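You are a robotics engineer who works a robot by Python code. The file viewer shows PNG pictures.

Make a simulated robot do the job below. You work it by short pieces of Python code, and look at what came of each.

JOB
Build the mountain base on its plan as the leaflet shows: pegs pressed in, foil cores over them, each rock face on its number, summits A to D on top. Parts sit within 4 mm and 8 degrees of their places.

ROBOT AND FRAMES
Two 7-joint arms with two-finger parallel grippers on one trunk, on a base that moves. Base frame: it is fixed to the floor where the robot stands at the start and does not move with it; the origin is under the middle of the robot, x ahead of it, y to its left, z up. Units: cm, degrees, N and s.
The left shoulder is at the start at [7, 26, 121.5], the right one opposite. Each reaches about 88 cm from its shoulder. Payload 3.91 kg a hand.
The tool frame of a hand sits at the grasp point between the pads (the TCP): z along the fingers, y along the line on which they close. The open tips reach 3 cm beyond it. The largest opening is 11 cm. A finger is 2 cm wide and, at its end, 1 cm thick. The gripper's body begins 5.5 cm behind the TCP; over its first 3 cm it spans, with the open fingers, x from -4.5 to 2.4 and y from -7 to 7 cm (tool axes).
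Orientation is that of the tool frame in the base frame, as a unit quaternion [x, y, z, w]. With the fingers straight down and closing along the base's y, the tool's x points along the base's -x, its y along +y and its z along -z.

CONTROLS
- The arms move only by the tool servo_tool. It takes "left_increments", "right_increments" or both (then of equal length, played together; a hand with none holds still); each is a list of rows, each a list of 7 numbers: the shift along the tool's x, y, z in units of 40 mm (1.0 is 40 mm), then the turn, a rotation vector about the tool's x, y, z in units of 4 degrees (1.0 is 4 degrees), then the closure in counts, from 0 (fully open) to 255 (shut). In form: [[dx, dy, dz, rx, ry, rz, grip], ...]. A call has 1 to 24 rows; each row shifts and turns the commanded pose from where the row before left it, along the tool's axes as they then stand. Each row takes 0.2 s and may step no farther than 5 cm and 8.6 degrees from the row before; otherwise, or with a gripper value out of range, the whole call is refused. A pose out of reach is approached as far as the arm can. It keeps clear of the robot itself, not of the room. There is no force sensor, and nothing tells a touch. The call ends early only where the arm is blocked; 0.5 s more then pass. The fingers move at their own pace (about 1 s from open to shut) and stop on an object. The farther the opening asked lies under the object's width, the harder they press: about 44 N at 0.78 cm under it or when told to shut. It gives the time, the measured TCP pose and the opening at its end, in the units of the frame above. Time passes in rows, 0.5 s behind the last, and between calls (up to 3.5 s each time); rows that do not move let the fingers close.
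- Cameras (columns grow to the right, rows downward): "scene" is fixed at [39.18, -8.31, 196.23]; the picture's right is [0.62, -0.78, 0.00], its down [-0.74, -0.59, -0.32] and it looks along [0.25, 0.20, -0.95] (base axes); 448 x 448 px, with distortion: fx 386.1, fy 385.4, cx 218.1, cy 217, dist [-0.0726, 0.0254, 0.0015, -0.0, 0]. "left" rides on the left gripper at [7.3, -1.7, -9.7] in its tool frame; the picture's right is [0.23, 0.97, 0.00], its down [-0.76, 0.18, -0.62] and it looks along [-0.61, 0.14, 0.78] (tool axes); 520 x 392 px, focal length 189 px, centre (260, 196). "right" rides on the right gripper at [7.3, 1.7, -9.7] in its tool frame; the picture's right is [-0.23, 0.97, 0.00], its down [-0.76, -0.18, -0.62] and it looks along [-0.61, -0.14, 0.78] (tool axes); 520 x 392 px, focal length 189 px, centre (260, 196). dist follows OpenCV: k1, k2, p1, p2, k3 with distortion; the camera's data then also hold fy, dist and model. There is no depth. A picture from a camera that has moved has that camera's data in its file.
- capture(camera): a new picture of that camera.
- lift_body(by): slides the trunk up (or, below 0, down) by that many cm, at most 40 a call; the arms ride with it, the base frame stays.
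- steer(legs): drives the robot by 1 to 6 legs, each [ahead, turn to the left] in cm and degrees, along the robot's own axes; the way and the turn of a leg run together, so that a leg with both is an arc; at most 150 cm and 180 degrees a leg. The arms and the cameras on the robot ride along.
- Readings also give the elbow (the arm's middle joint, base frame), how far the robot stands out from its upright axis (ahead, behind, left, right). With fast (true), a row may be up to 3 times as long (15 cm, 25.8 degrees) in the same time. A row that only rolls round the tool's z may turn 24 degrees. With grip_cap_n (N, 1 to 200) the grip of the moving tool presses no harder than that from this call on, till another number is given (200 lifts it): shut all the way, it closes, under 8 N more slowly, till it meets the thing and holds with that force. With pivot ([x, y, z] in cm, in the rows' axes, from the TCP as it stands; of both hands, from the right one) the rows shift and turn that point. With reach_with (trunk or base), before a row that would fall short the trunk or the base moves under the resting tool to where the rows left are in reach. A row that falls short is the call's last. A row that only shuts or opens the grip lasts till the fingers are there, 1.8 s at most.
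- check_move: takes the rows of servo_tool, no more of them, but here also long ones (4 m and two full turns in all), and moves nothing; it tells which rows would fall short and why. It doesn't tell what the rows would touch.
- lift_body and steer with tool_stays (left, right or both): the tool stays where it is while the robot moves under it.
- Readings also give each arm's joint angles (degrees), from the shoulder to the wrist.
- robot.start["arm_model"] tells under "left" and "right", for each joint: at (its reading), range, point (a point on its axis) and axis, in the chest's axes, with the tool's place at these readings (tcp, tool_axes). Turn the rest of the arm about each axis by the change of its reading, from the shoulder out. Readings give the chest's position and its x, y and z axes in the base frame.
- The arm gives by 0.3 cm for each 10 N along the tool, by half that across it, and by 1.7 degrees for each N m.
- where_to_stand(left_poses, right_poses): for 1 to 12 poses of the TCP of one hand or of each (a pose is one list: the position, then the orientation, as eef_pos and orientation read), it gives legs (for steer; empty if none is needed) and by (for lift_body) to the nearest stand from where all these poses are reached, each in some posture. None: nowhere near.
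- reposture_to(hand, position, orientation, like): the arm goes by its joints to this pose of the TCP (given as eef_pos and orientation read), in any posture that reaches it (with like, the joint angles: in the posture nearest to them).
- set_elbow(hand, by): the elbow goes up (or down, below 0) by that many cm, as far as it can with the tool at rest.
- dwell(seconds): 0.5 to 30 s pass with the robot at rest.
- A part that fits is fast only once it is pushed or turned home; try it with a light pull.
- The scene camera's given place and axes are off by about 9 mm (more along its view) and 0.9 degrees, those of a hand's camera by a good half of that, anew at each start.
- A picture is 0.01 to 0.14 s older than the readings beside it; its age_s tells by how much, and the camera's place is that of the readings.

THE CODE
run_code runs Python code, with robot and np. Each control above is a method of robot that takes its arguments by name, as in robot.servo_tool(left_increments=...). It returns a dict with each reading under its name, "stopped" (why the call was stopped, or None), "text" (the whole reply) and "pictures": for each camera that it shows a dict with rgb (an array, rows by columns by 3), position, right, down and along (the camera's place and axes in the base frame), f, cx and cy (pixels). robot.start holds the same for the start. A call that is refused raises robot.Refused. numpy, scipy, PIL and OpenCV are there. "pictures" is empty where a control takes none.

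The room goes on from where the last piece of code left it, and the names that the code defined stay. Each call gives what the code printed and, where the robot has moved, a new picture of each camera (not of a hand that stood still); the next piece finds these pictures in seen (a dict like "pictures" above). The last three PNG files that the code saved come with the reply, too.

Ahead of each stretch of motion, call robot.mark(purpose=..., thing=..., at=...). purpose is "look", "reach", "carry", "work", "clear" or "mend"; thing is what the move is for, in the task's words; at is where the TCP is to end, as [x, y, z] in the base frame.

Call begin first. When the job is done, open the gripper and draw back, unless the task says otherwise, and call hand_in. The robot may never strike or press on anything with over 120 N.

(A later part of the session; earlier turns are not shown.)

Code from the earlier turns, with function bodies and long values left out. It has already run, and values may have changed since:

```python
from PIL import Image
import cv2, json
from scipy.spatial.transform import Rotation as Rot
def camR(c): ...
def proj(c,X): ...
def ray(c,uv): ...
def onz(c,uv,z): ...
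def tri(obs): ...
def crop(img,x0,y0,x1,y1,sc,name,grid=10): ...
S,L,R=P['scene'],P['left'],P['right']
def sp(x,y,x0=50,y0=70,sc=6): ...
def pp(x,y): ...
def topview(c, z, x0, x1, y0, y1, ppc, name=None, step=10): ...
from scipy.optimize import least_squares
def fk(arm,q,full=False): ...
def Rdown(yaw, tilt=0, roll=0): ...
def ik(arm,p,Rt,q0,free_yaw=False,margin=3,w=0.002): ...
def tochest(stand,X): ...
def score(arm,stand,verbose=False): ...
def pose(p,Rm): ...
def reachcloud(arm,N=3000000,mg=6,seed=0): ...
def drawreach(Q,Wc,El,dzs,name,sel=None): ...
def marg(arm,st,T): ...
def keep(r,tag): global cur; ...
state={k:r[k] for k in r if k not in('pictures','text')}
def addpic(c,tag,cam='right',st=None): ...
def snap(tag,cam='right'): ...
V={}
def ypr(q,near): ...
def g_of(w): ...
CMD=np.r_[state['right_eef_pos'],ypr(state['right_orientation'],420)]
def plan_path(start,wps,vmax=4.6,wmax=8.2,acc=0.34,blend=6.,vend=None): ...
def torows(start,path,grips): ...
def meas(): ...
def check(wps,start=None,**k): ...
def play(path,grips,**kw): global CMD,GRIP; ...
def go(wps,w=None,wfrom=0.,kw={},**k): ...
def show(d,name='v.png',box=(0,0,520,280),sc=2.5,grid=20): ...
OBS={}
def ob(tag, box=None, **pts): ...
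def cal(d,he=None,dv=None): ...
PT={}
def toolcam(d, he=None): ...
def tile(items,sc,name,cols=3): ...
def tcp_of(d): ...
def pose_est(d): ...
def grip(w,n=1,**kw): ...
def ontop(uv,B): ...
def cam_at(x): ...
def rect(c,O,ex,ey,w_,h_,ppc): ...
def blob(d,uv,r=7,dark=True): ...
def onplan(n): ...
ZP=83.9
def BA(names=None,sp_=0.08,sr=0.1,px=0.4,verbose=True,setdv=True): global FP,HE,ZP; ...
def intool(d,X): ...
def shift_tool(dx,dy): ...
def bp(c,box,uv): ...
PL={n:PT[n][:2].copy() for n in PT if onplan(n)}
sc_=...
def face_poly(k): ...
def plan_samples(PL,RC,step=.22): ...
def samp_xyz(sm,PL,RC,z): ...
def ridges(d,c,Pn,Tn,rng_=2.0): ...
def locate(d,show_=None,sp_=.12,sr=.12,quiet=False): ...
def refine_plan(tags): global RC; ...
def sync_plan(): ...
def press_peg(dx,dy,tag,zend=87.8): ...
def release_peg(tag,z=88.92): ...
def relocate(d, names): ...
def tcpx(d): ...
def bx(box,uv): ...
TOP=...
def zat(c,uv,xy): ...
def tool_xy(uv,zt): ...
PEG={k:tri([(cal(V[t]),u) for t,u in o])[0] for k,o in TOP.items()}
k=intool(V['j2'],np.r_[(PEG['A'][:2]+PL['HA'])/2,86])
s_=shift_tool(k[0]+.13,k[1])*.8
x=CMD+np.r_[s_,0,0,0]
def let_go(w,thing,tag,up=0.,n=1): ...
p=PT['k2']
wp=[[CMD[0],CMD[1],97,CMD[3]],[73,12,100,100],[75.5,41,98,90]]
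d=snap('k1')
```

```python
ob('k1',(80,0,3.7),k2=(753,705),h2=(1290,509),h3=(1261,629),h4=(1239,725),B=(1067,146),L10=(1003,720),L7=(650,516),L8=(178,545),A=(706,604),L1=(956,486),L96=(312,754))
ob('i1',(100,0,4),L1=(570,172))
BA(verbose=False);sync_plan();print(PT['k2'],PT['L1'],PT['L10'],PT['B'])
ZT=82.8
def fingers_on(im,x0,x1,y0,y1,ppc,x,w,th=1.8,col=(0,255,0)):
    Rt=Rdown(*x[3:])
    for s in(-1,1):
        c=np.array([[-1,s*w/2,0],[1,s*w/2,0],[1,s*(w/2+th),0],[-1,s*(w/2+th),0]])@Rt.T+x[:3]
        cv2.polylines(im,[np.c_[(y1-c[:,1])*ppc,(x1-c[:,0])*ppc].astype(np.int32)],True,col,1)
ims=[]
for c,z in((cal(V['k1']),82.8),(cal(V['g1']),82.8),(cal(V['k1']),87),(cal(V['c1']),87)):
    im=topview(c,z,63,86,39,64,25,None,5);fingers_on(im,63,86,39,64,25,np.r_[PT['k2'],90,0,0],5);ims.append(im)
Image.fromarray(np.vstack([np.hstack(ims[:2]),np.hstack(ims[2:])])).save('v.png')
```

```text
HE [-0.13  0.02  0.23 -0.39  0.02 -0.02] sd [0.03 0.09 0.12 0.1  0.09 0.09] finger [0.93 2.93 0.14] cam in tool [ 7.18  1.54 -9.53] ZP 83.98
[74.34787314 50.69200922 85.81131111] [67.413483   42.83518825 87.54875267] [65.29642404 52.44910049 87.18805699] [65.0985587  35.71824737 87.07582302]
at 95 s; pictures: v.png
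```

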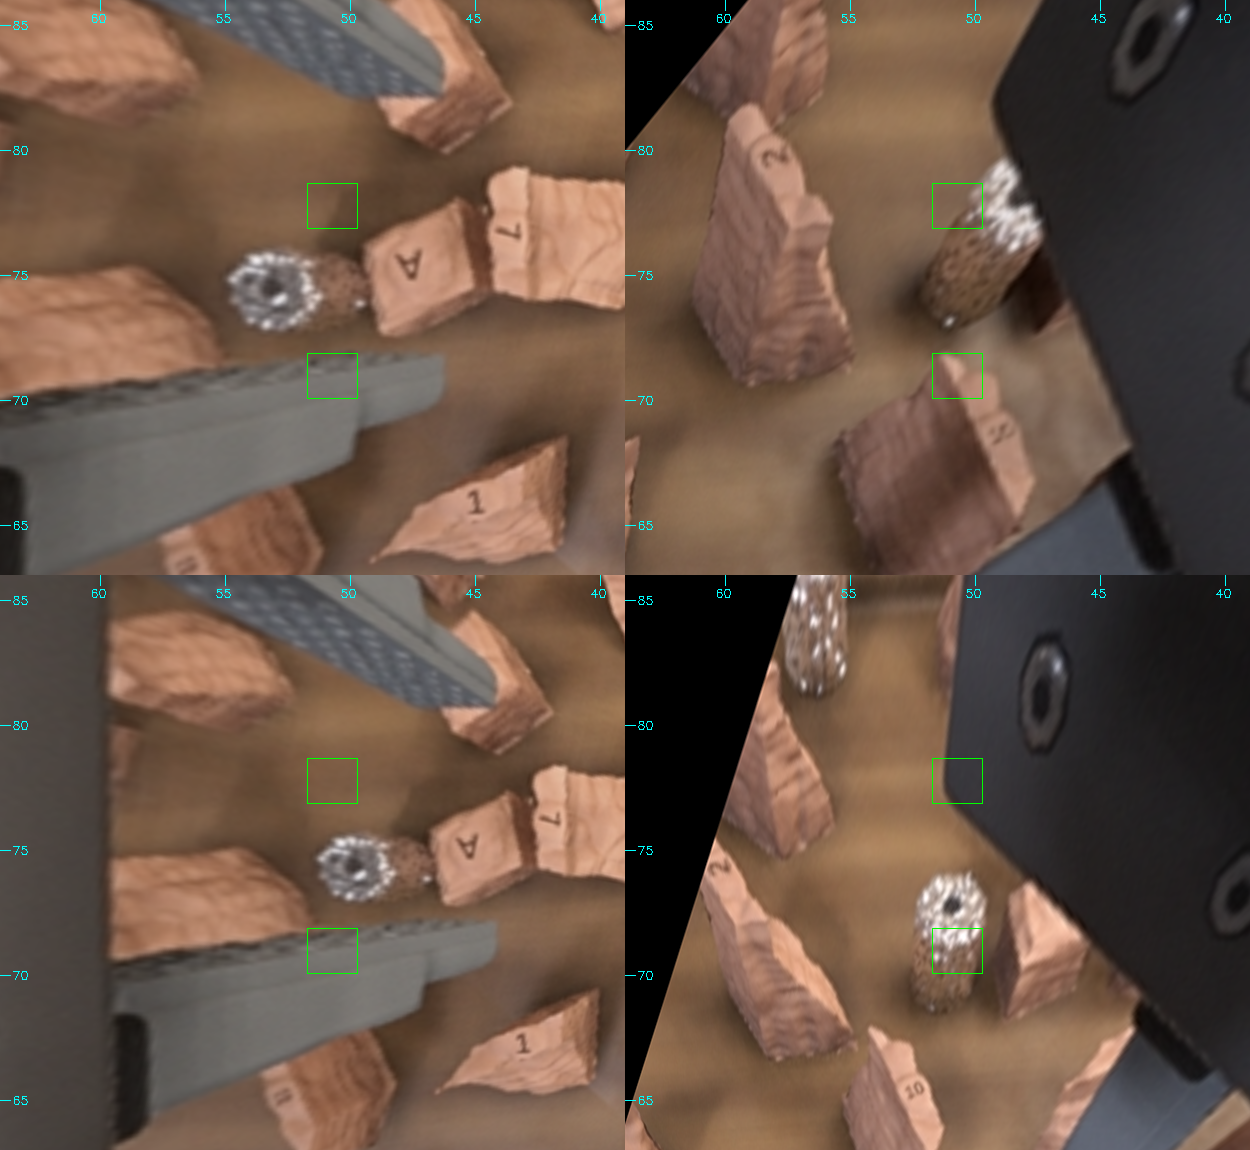

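```python
p=PT['k2']
go([[p[0],p[1],95,90],[p[0],p[1],89.7,90]],blend=4)
d=snap('k2')
show(d,'v.png',(210,130,320,230),8,10)
show(d,'v2.png',(0,0,520,250),2.6,20)
print(tcpx(d))
```

```text
t 97.0 rows 6 at [74.47 50.48 89.63 89.92 -0.   -0.  ] err [ 0.12 -0.21 -0.07 -0.08 -0.   -0.  ] w 5.01 J [80.3, 29.7, -111.8, 52.4, -63.5, 8.9, 88.1] chest z 132.82
[74.38728104 50.58259546 89.55571008 89.96999227 -0.03845399  0.02044654]
at 97 s; pictures: scene, right, v.png, v2.png
```

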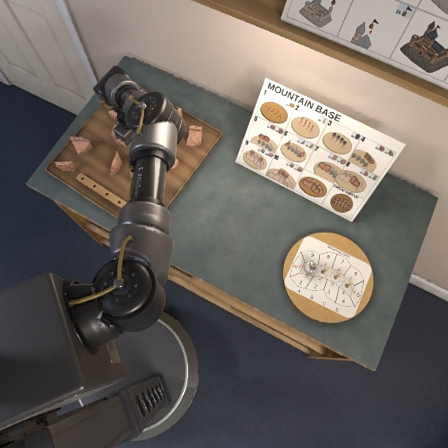

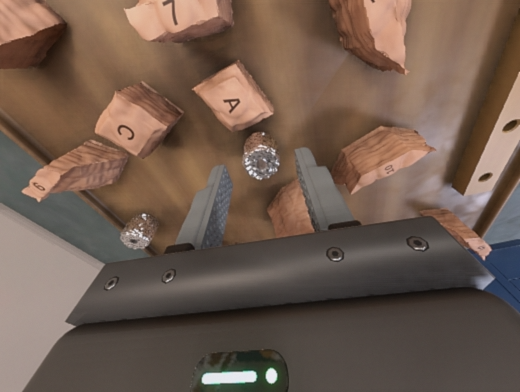

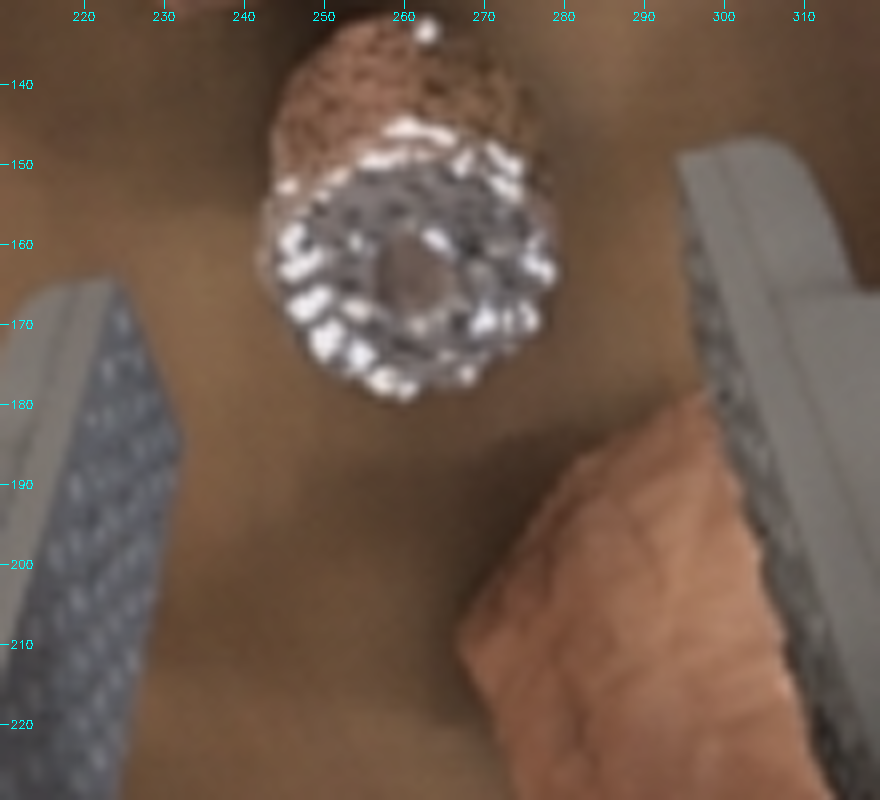

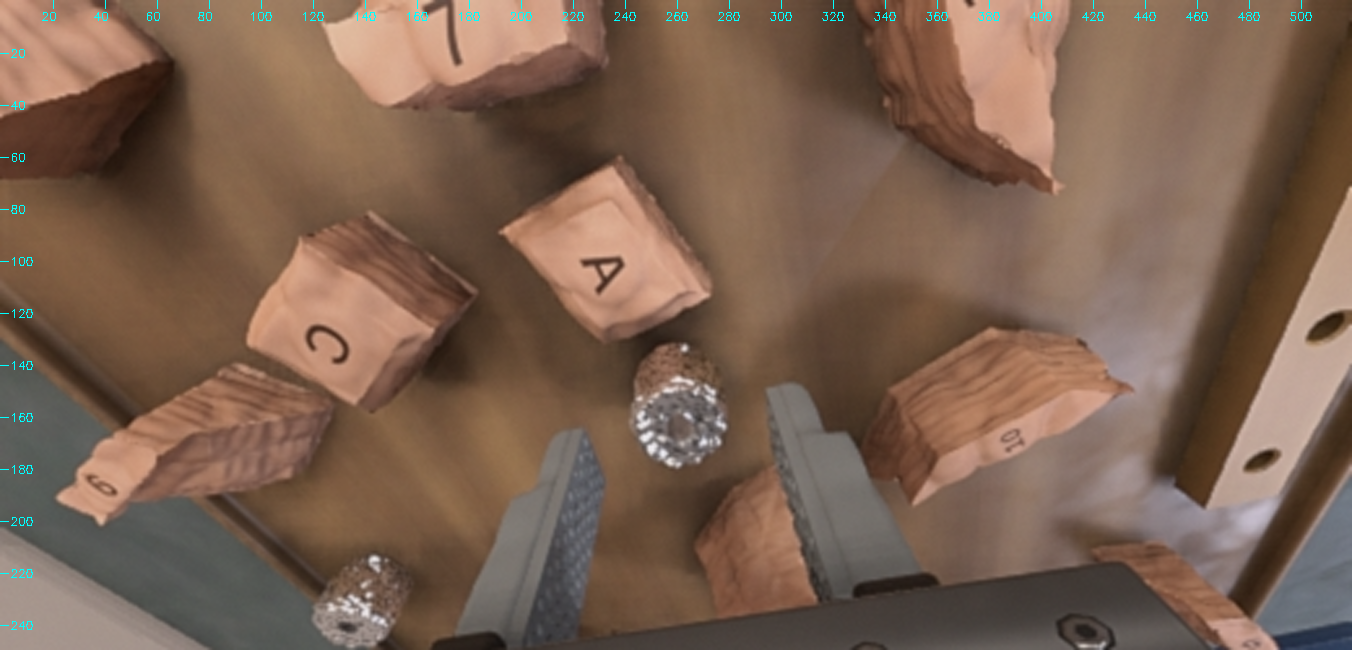

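```python
ob('k2',(0,0,2.6),h3=(1329,327),h4=(1262,461),L10=(1012,442),A=(604,271),C=(327,346),L96=(102,486),k3=(346,628))
ob('k2',(210,130,8),k2=(414,273))
x=relocate(V['k2'],['h3','h4','L10','k2']);print(x)
def core_down(d,uv,x,tag):
    k=tool_xy(uv,x[2]-85.8);print('core in tool',k)
    s_=shift_tool(k[0],k[1])
    go([CMD+np.r_[s_[:2],86.85-x[2],0,0,0]],vmax=2.)
    snap(tag+'a')
    assert abs(meas()[2]-CMD[2])<.45
    grip(0,grip_cap_n=15)
    snap(tag+'b')
    tile([(V[t]['rgb'],220,140,90,90) for t in(tag+'a',tag+'b')],7,'v.png',2)
    print(tcpx(V[tag+'a']),tcpx(V[tag+'b']))
core_down(V['k2'],OBS['k2']['k2'],x,'k3')
```

```text
[74.33975954 50.56142051 89.54027394 89.92906599 -0.007531   -0.0684511 ]
core in tool [-0.13293101 -0.0214957   3.74027394]
t 98.2 rows 4 at [74.34 50.73 86.77 89.92 -0.16  0.  ] err [-0.03 -0.09 -0.24 -0.08 -0.16  0.  ] w 5.01 J [77.2, 27.4, -112.5, 47.1, -61.2, 10.0, 86.2] chest z 132.82
t 100.0 rows 1 at [74.35 50.78 86.76 89.92 -0.16  0.  ] err [-0.02 -0.04 -0.25 -0.08 -0.16  0.  ] w 3.08 J [77.2, 27.2, -112.5, 46.7, -61.3, 10.1, 86.0] chest z 132.82
[74.35811258 50.65110957 86.95548215 89.94629971 -0.10211514 -0.051458  ] [74.37511829 50.69155309 86.94780428 89.96130987 -0.16107961 -0.05783623]
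at 100 s; pictures: scene, right, v.png
```

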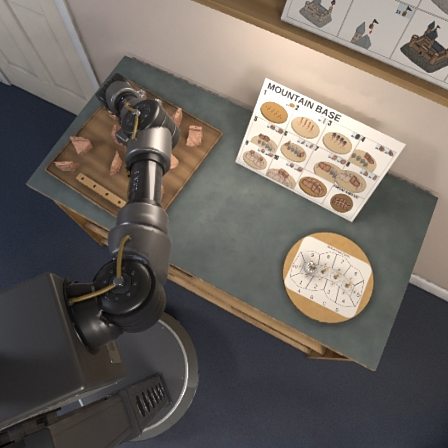

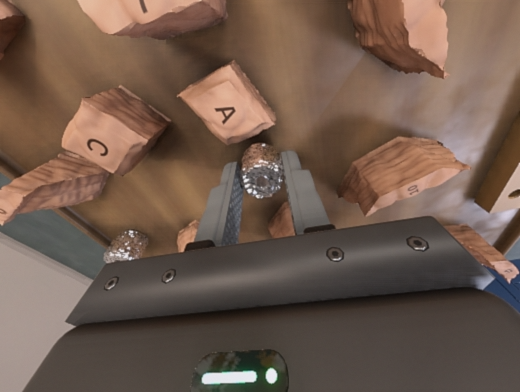

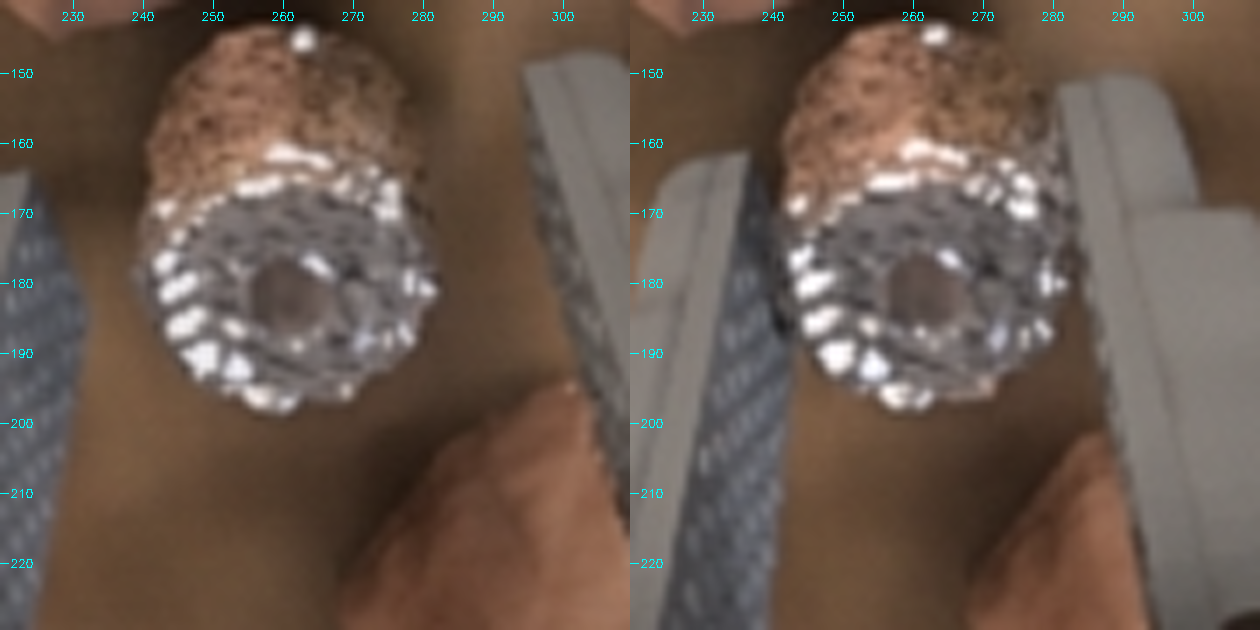

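```python
print('core top in tool',tool_xy((261.6,181.4),1.05))
H=PEG['B']
robot.mark(purpose='carry',thing='foil core',at=[float(H[0]),float(H[1]),88.0])
wp=[[CMD[0],CMD[1],98,CMD[3]],[74,14,100,98],[H[0],H[1]+1,98,107],[H[0],H[1],93.2,108]]
print(check(wp,blend=[4,14,4]))
go(wp,blend=[4,14,4])
d=snap('l1');locate(d)
print('peg top in tool',intool(d,H).round(2))
tile([(V[t]['rgb'],220,120,90,100) for t in('k3b','l1')],7,'v.png',2)
show(d,'v2.png',(180,0,330,150),7,10)
```

```text
core top in tool [0.01107163 0.01735391 1.05      ]
every row is in reach
t 104.6 rows 21 at [ 76.26 -19.79  93.19 107.98  -0.35   0.11] err [-0.04 -0.07 -0.01 -0.02 -0.35  0.11] w 3.07 J [81.2, 123.4, -120.7, 89.9, -52.0, 4.6, 10.4] chest z 132.7
l1 n 426 rms 0.06 dv [-0.04  0.09 -0.11 -0.    0.01  0.14] tcp [ 76.11 -19.67  93.19 107.91  -0.24  -0.14] -cmd [-0.19  0.04 -0.01 -0.09 -0.24 -0.14]
peg top in tool [ 0.08 -0.18  4.83]
at 105 s; pictures: scene, right, v.png, v2.png
```

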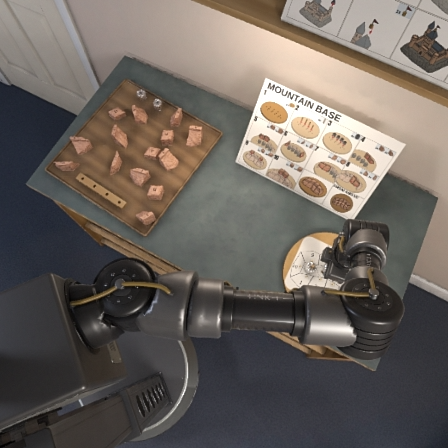

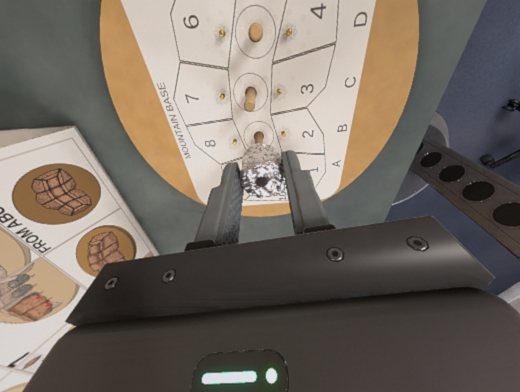

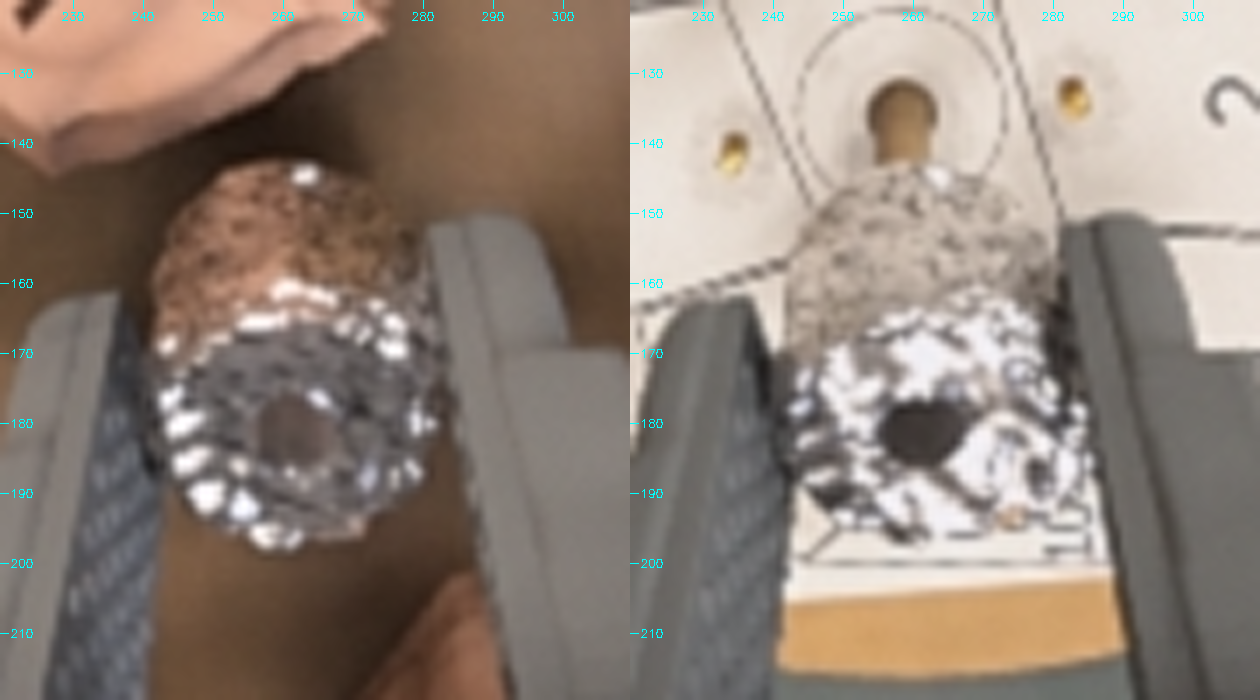

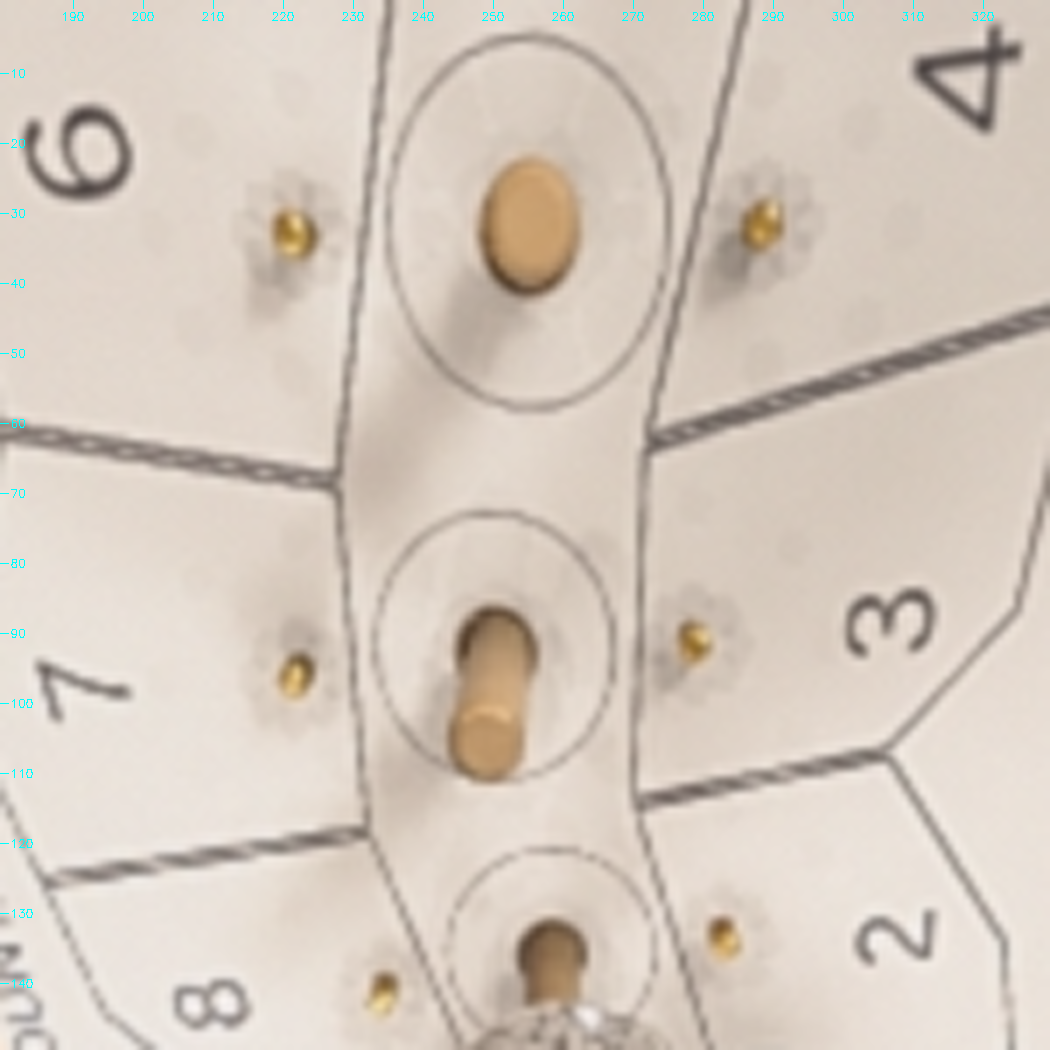

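```python
TOP['D']=[('h3',bx((180,120,8),(647,517))),('l1',bx((180,0,7),(531,226)))]
TOP['C'].append(('l1',bx((180,0,7),(487,744))))
for t in('b8','d3','f1','f2','f3','h1','h3'): locate(V[t],quiet=True)
PEG={k:tri([(cal(V[t]),u) for t,u in o])[0] for k,o in TOP.items()}
for k in PEG: print(k,PEG[k].round(2),PL['H'+k].round(2),round(PEG[k][2]-ZP,2))
def core_on(k,tag,d,cxy):
    h=intool(d,PEG[k]);s_=shift_tool(h[0]-cxy[0],h[1]-cxy[1]);x=CMD+np.r_[s_,0,0,0]
    play(np.array([x-[0,0,dz,0,0,0] for dz in(.2,.6,1.,1.5)]),[255]*4)
    d2=snap(tag);xx=locate(d2)
    tile([(q['rgb'],220,120,90,100) for q in(d,d2)],7,'v.png',2)
    return d2,xx
def core_seat(k,tag,d,cxy,zend):
    h=intool(d,np.r_[(PEG[k][:2]+PL['H'+k])/2,86]);s_=shift_tool(h[0]-cxy[0],h[1]-cxy[1])*.8;x=CMD+np.r_[s_,0,0,0]
    play(np.array([np.r_[x[:2],z,x[3:]] for z in(91.1,90.1,89.1,88.4,zend)]),[255]*5)
    d2=snap(tag);xx=locate(d2)
    tile([(q['rgb'],220,120,90,100) for q in(d,d2)],7,'v2.png',2)
d2,xx=core_on('B','l2',V['l1'],(0,.02))
assert xx[2]-CMD[2]<.2
core_seat('B','l3',d2,(0,.02),87.95)
```

```text
A [ 74.62 -15.86  88.4 ] [ 74.61 -15.95] 4.41
B [ 76.32 -19.7   88.4 ] [ 76.36 -19.66] 4.42
C [ 77.31 -23.5   88.39] [ 77.38 -23.49] 4.41
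D [ 77.13 -27.46  88.48] [ 77.24 -27.55] 4.5
t 105.9 rows 4 at [ 76.44 -19.78  91.73 107.82  -0.35   0.11] err [-0.09 -0.07  0.03 -0.18 -0.35  0.11] w 3.07 J [84.8, 122.9, -123.6, 87.9, -52.1, 3.8, 9.3] chest z 132.35
l2 n 406 rms 0.07 dv [-0.06  0.11 -0.08 -0.03  0.06  0.11] tcp [ 76.31 -19.68  91.66 107.82  -0.32  -0.12] -cmd [-0.22  0.03 -0.04 -0.18 -0.32 -0.12]
t 107.5 rows 5 at [ 76.59 -19.83  88.13 107.98  -0.    -0.  ] err [ 0.02 -0.15  0.18 -0.02 -0.   -0.  ] w 3.08 J [90.3, 120.3, -133.0, 83.3, -47.5, 4.3, 8.5] chest z 132.48
l3 n 325 rms 0.06 dv [-0.08  0.13  0.02  0.27  0.05  0.07] tcp [ 76.42 -19.64  88.18 107.83  -0.39  -0.1 ] -cmd [-0.15  0.03  0.23 -0.17 -0.39 -0.1 ]
at 107 s; pictures: scene, right, v.png, v2.png
```

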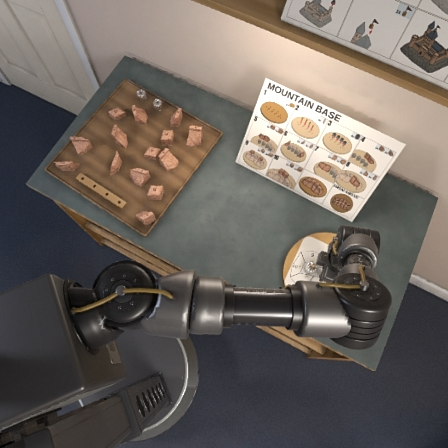

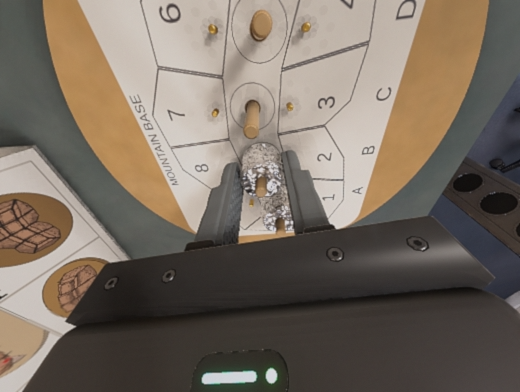

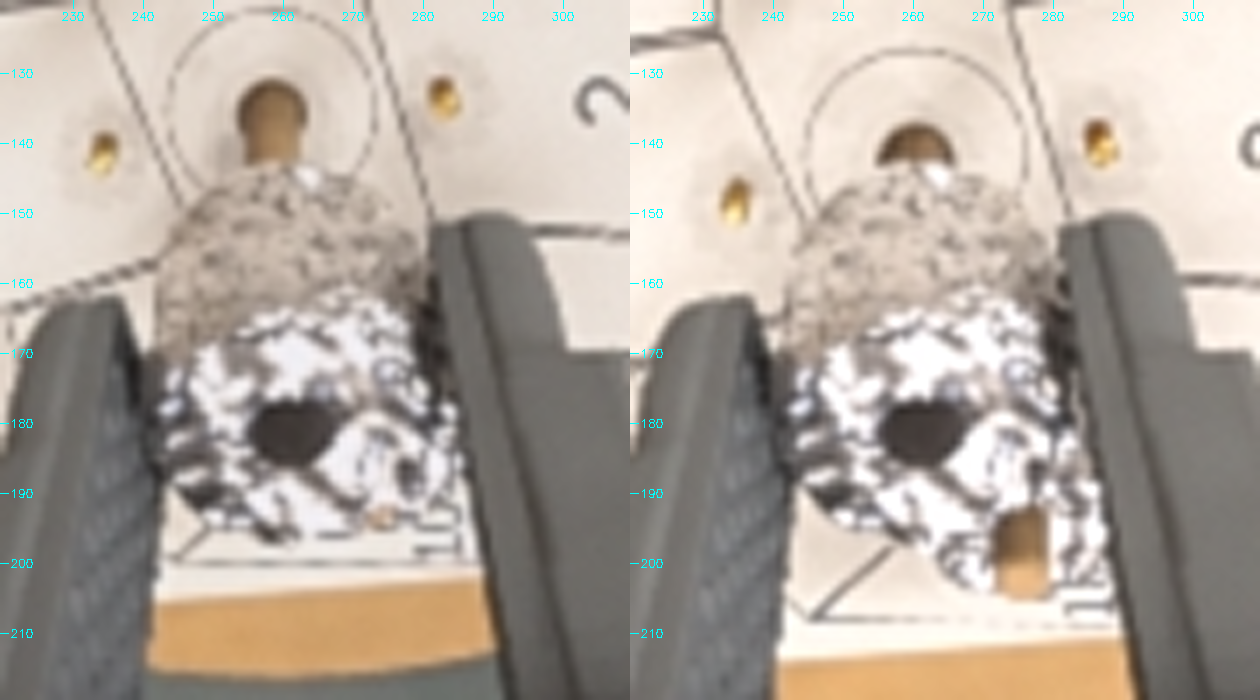

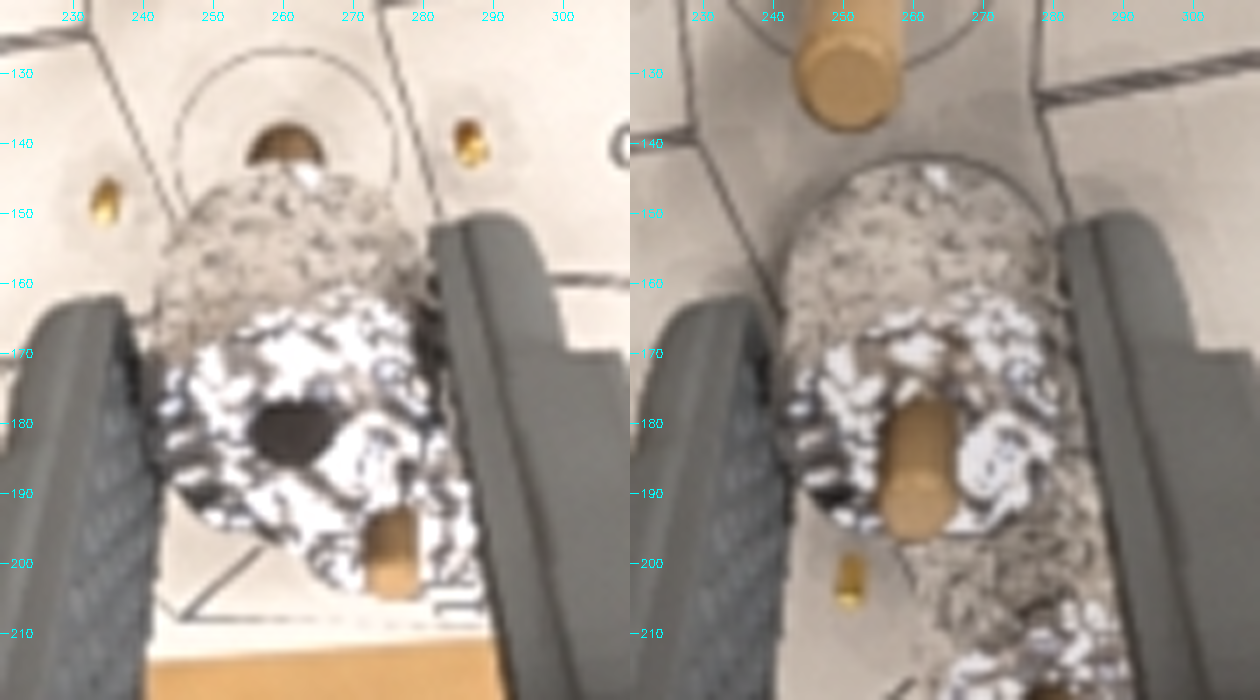

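```python
let_go(4.6,'foil core','l4')
ob('a1',(0,0,2.5),k3=(727,555),k4=(789,551));ob('r0',k4=(479,233))
for n in('k3','k4'): print(n,tri([(cal(V[t]),u) for t,u in OBS[n].items()]),[onz(cal(V[t]),u,85.8).round(1) for t,u in OBS[n].items()])
robot.mark(purpose='reach',thing='foil core',at=[88,56.5,86.9])
wp=[[CMD[0],CMD[1],97,CMD[3]],[73,2,101.5,100]]
go(wp,w=5,wfrom=.5,blend=[4])
def after_ride(rr):
    global CMD
    state.update({k:rr[k] for k in rr if k not in('pictures','text')})
    if rr['stopped']: print(rr['text'])
    d=snap('_');CMD=pose_est(d);print('now',CMD.round(2),'base',state['robot x, y, heading'],'chest',state['chest position'],state['right_joint angles'])
after_ride(robot.steer(legs=[[11,5]]))
after_ride(robot.lift_body(by=-3))
show(V['l4'],'v.png',(210,120,320,240),7,10)
```

```text
t 108.2 rows 1 at [ 76.55 -19.87  87.86 107.98  -0.    -0.  ] err [-0.02 -0.19 -0.09 -0.02 -0.   -0.  ] w 4.58 J [90.8, 120.3, -133.6, 83.2, -47.2, 4.2, 8.5] chest z 132.4
l4 n 322 rms 0.06 dv [-0.15  0.   -0.05  0.09  0.1   0.14] tcp [ 76.5  -19.66  87.8  107.82  -0.14  -0.16] -cmd [-0.07  0.02 -0.15 -0.18 -0.14 -0.16]
k3 (array([90.65561625, 57.01443915, 85.2172289 ]), [array([ 2.2, -3.9]), array([0.6, 1.5])]) [array([[90.6, 57. , 85.8]]), array([[88.7, 56.4, 85.8]])]
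k4 (array([90.09890691, 64.25489536, 84.88659   ]), [array([0.1, 0.6]), array([-0.4, -0.5])]) [array([[88.1, 63.4, 85.8]]), array([[89. , 63.2, 85.8]])]
t 110.5 rows 9 at [ 72.99   1.94 101.52  99.98  -0.26   0.22] err [-0.01 -0.06  0.02 -0.02 -0.26  0.22] w 4.96 J [70.3, 111.7, -90.0, 123.7, -70.8, -4.3, 63.0] chest z 132.19
now [ 78.4   17.33 101.52 105.08  -0.04   0.07] base [15.93, 24.54, 66.7] chest [15.86, 24.16, 132.33] [70.4, 111.7, -90.0, 123.4, -70.8, -3.9, 62.6]
now [ 78.48  17.34  98.57 105.08  -0.07   0.05] base [15.92, 24.52, 66.7] chest [15.93, 24.29, 129.34] [70.4, 111.7, -90.0, 123.4, -70.8, -3.9, 62.6]
at 113 s; pictures: scene, right, left, v.png
```

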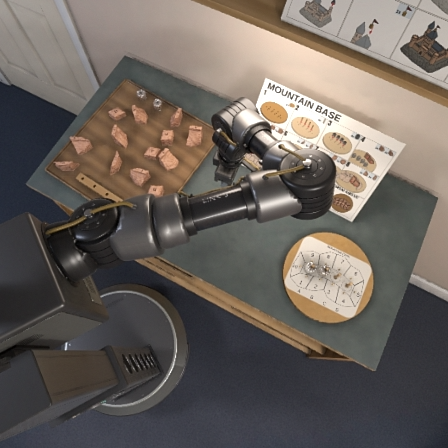

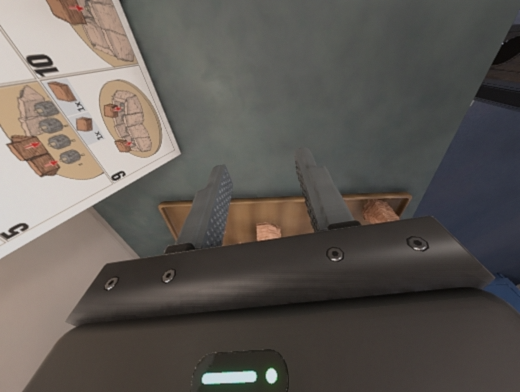

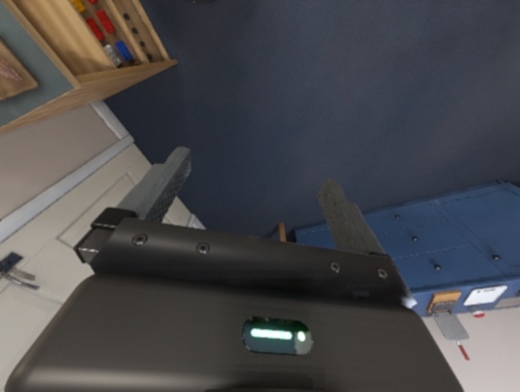

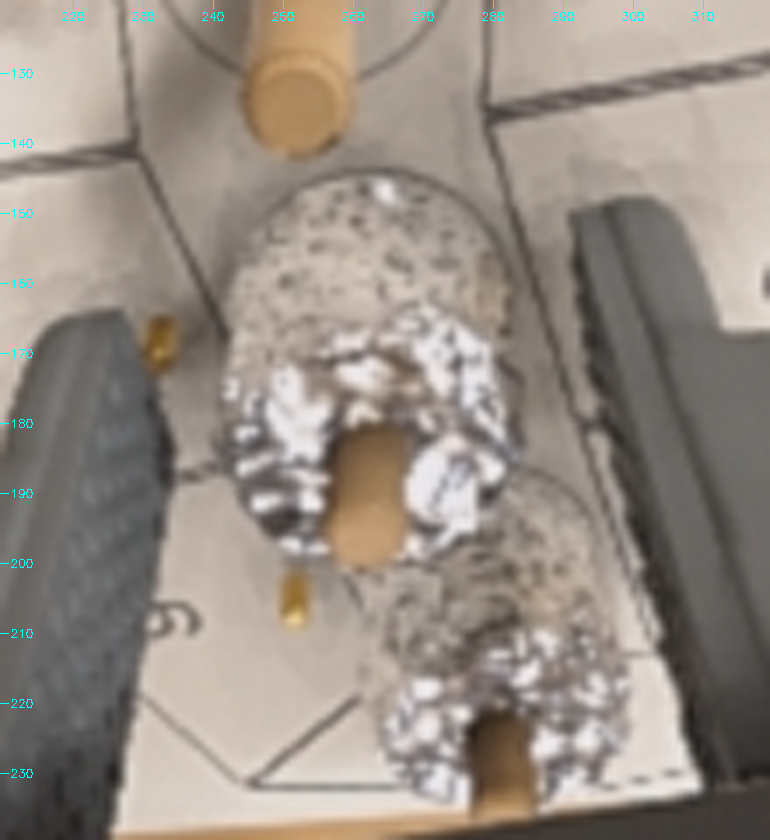

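```python
sco={'p2':sp(318,711),'p3':sp(242,662),'p4':sp(168,614),'k1':sp(465,725),'k2':sp(537,447),'B':sp(627,717),'L8':sp(875,343),'L4':sp(148,404)}
Xs=[PT[n] for n in sco if n in PT]+[np.r_[PL[n],ZP] for n in sc_];Us=[sco[n] for n in sco if n in PT]+[pp(*v) for v in sc_.values()]
def scal(x,c=S):
    c=dict(c);c['position']=np.array(S['position'])+x[:3];Rn=Rot.from_rotvec(np.radians(x[3:])).as_matrix().T@camR(S);c['right'],c['down'],c['along']=Rn;return c
s=least_squares(lambda x:np.r_[x/[.7,.7,1,.7,.7,.7],((proj(scal(x),Xs)-Us)/.3).ravel()],np.zeros(6),loss='soft_l1');SX=s.x;SC=scal(SX)
print(SX.round(2),np.abs(s.fun[6:]*.3).max().round(2))
K3,K4=onz(SC,[sp(645,196),sp(546,139)],85.8);print(K3,K4)
nrm=np.array([.985,.174,0])
print('wall',[round(onz(SC,uv,82.)[0]@nrm,1) for uv in((125,56),(437,197))])
for uv in((230,14),(320,52)):
    r_=ray(SC,uv)[0];print([(SC['position']+r_*(dd-SC['position']@nrm)/(r_@nrm)).round(0).tolist() for dd in(112,102,92)])
for K in(K3,K4): print(check([[86,48,98,90],[K[0],K[1],95,90],[K[0],K[1],86.9,90]],blend=[8,4]))
```

```text
[-0.11  0.11  0.04  0.5   0.71  0.4 ] 0.86
[90.33771431 56.79306787 85.8       ] [89.81570259 63.92508882 85.8       ]
wall [np.float64(113.3), np.float64(113.1)]
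[[107.0, 40.0, 121.0], [98.0, 33.0, 131.0], [89.0, 27.0, 141.0]]
[[111.0, 14.0, 120.0], [102.0, 11.0, 131.0], [92.0, 8.0, 141.0]]
every row is in reach
right hand would fall short: row 13, 14 (row 13: joint 3 at its end (1 is at the shoulder); short by 2.6 cm and 0.0 degrees; another posture of the arm reaches the last pose; with reach_with the robot looks for a place from which the rows are in reach)
at 113 s; pictures: scene
```

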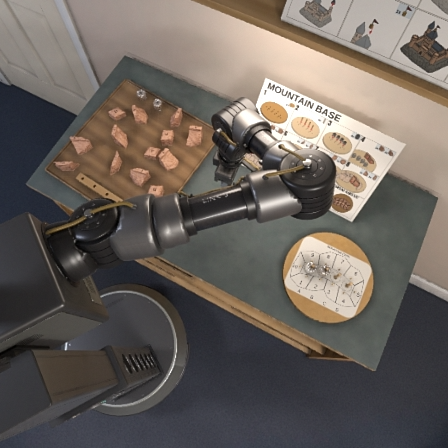

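```python
K=K4
for dz in(0,3,6,9):
    for yaw in(90,):
        print(dz,yaw,check([[86,48,98+dz,yaw],[K[0],K[1],95+dz,yaw],[K[0],K[1],86.9+dz,yaw]],blend=[8,4])[:150])
H=PEG['D']
for dz in(0,3,6,9):
    print('plan',dz,check([[77,0,99+dz,95],[H[0],H[1],98+dz,90],[H[0],H[1],88+dz,90]],blend=[8,4])[:150])
```

```text
0 90 right hand would fall short: row 13, 14 (row 13: joint 3 at its end (1 is at the shoulder); short by 2.6 cm and 0.0 degrees; another posture of the ar
3 90 right hand would fall short: row 13 (row 13: joint 3 at its end (1 is at the shoulder); short by 1.0 cm and 0.0 degrees; another posture of the arm re
6 90 right hand would fall short: row 11, 12, 13, 14, 15 (row 11: joint 1, 2 at its end (1 is at the shoulder); short by 0.9 cm and 0.0 degrees; another po
9 90 right hand would fall short: row 12, 13, 14 (row 12: joint 1, 2 at its end (1 is at the shoulder); short by 3.8 cm and 0.0 degrees; another posture of
plan 0 every row is in reach
plan 3 every row is in reach
plan 6 every row is in reach
plan 9 every row is in reach
at 113 s; pictures: scene
```

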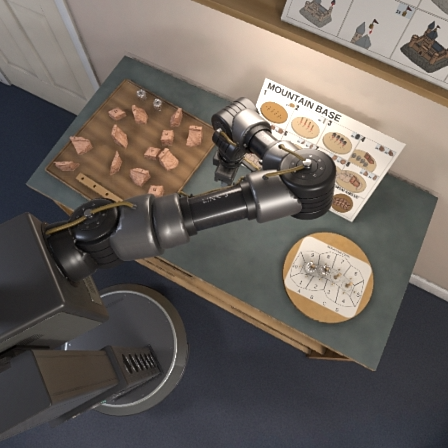

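```python
K=K4
for yaw,tl in((90,8),(90,12),(70,8),(70,12),(50,8),(50,12)):
    print(yaw,tl,check([[86,48,98,yaw,tl],[K[0],K[1],95,yaw,tl],[K[0],K[1],86.4,yaw,tl]],blend=[8,4])[:150])
im=topview(SC,83.3,75,100,40,75,36,'v.png',5)
```

```text
90 8 every row is in reach
90 12 every row is in reach
70 8 every row is in reach
70 12 every row is in reach
50 8 every row is in reach
50 12 every row is in reach
at 113 s; pictures: scene, v.png
```

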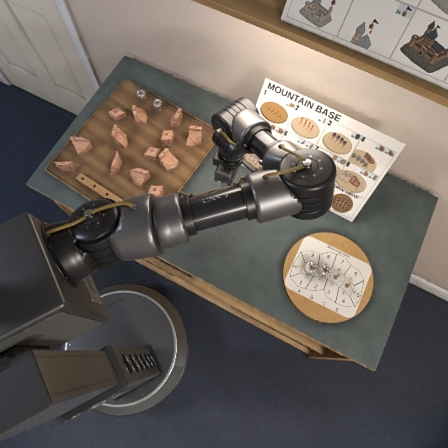

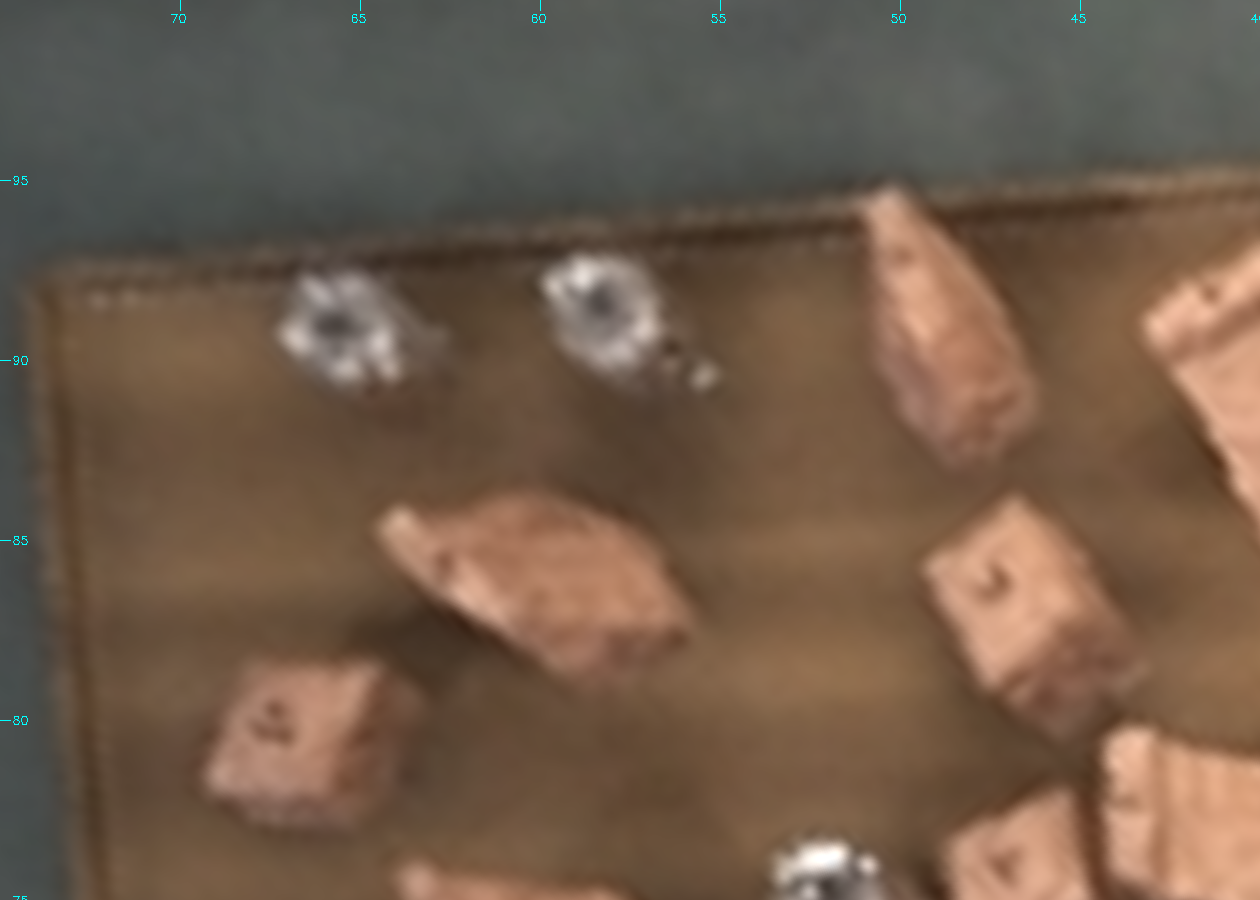

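```python
go([[88,50,96.5,80,8]],w=4.6)
d=snap('m1')
show(d,'v.png',(120,0,440,240),4,20)
```

```text
t 115.7 rows 10 at [87.93 50.1  96.46 79.92  7.81 -0.04] err [-0.07  0.1  -0.04 -0.08 -0.19 -0.04] w 4.6 J [74.7, 64.4, -79.6, 75.9, -77.3, -5.0, 86.6] chest z 129.74
at 116 s; pictures: scene, right, v.png
```

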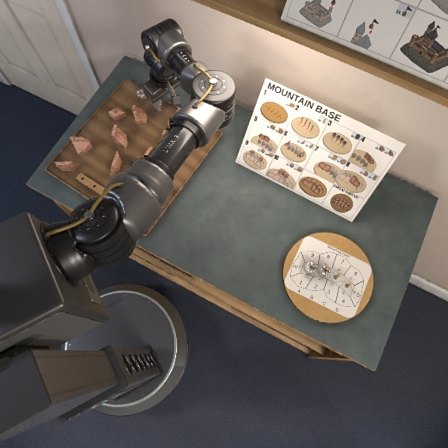

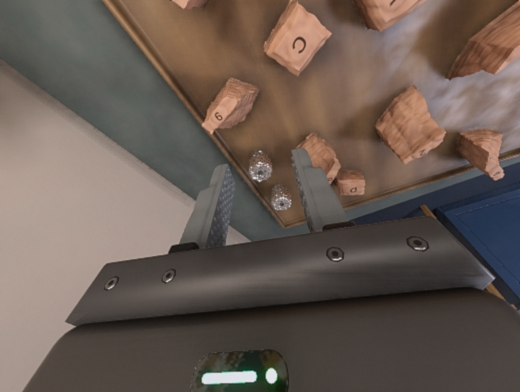

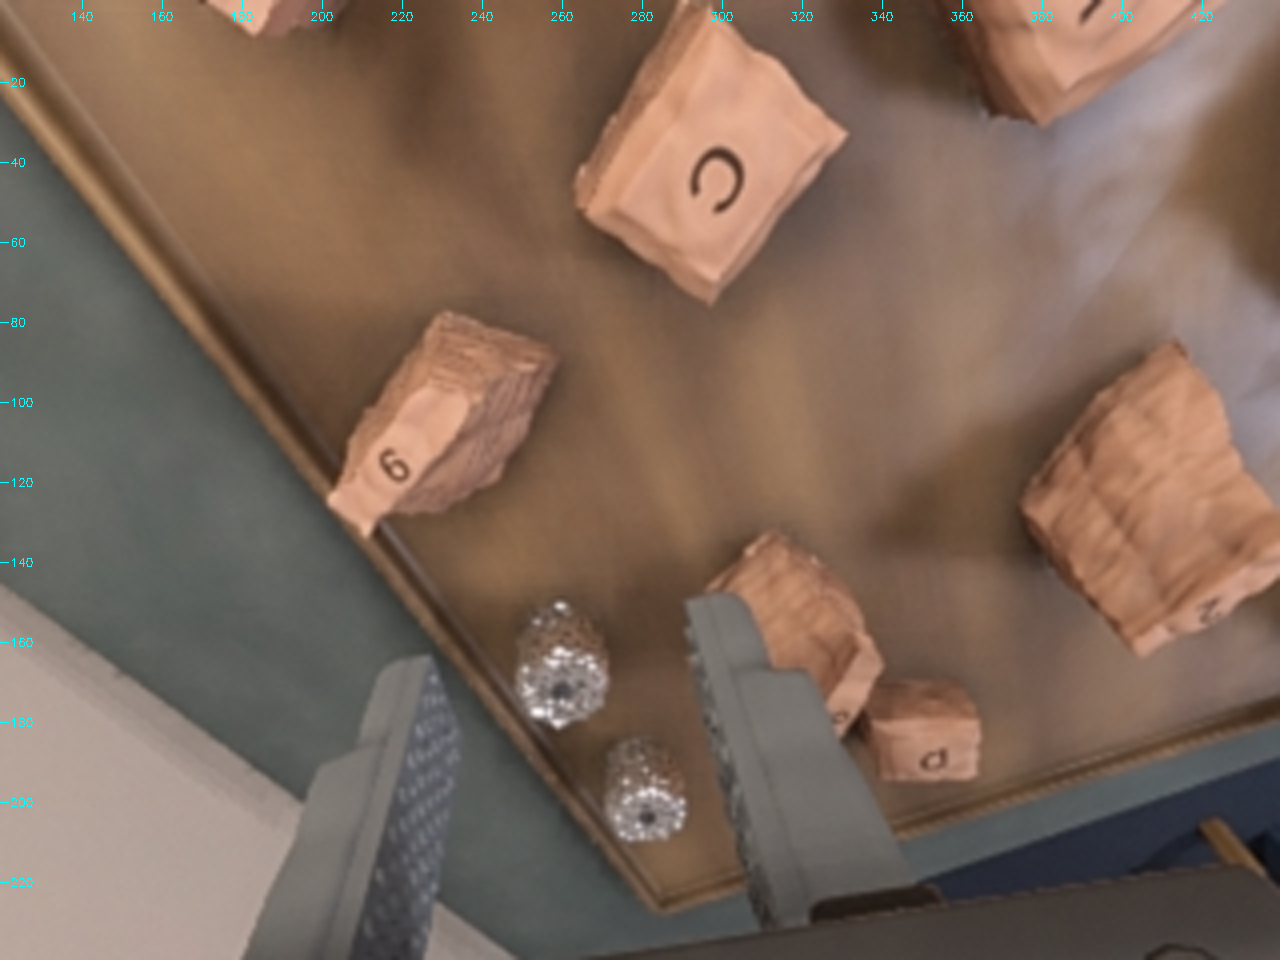

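```python
ob('m1',(120,0,4),C=(718,180),L96=(395,466),k3=(560,691),k4=(648,818),D=(934,760),L2=(1212,612))
ob('g1',(200,0,4),L2=(1071,657))
del OBS['k3']['a1'],OBS['k4']['a1'],OBS['k4']['r0']
def plane_of(c,a,b):
    r_=ray(c,[a,b]);n=np.cross(r_[0],r_[1]);return n/np.linalg.norm(n),c['position']
n1,p1=plane_of(cal(V['m1']),bx((120,0,4),(0,62)),bx((120,0,4),(660,905)))
for uv in((0,305),(280,565)):
    c=cal(V['k2']);r_=ray(c,bx((0,0,2.6),uv))[0];print('rim',(c['position']+r_*((p1-c['position'])@n1)/(r_@n1)).round(2))
for n in('k3','C','L96','L2'): print(n,tri([(cal(V[t]),u) for t,u in OBS[n].items()]))
K3,K4=onz(cal(V['m1']),[OBS['k3']['m1'],OBS['k4']['m1']],85.8);print(K3,K4)
```

```text
rim [95.12 43.13 82.59]
rim [93.68 54.72 83.49]
k3 (array([90.49391361, 56.89913187, 85.85566923]), [array([-0.1, -0.2]), array([0.1, 0.2])])
C (array([82.57050707, 45.90906965, 86.63510911]), [array([0.2, 0.3]), array([-0.1, -0.3])])
L96 (array([90.81753155, 47.81692861, 87.65209347]), [array([ 0.1, -0.2]), array([0. , 0.6]), array([-0.1, -0.2])])
L2 (array([72.73954705, 59.89484315, 88.12047547]), [array([ 0.2, -0.4]), array([ 0.8, -0.2])])
[90.51080739 56.91379845 85.8       ] [89.88146445 64.16966325 85.8       ]
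at 116 s; pictures: none, as the robot has not moved
```

```python
def tcp_for_tips(F,yaw,tilt=0): return np.r_[np.array(F)-2.93*Rdown(yaw,tilt)[:,2],yaw,tilt,0]
def hv(a): return np.array([np.cos(np.radians(a)),np.sin(np.radians(a)),0])
x=tcp_for_tips(np.r_[K3[:2],86.8]+.1*hv(80),80,8)
go([x+[0,0,4.5,0,0,0],x],blend=4)
d=snap('m2')
show(d,'v.png',(210,130,320,230),8,10)
show(d,'v2.png',(120,0,520,250),3.3,20)
print(tcpx(d),proj(cal(d),[K3,K4]))
```

```text
t 117.2 rows 5 at [90.5  56.62 89.67 80.08  7.81 -0.03] err [ 0.04  0.01 -0.03  0.08 -0.19 -0.03] w 4.6 J [74.7, 48.8, -89.6, 47.4, -67.4, 2.2, 75.3] chest z 129.3
[90.41933541 56.64288934 89.64413674 80.01675467  7.86999954 -0.23352378] [[259.71701598 158.90060536]
 [292.40394724 209.5496241 ]]
at 117 s; pictures: scene, right, v.png, v2.png
```

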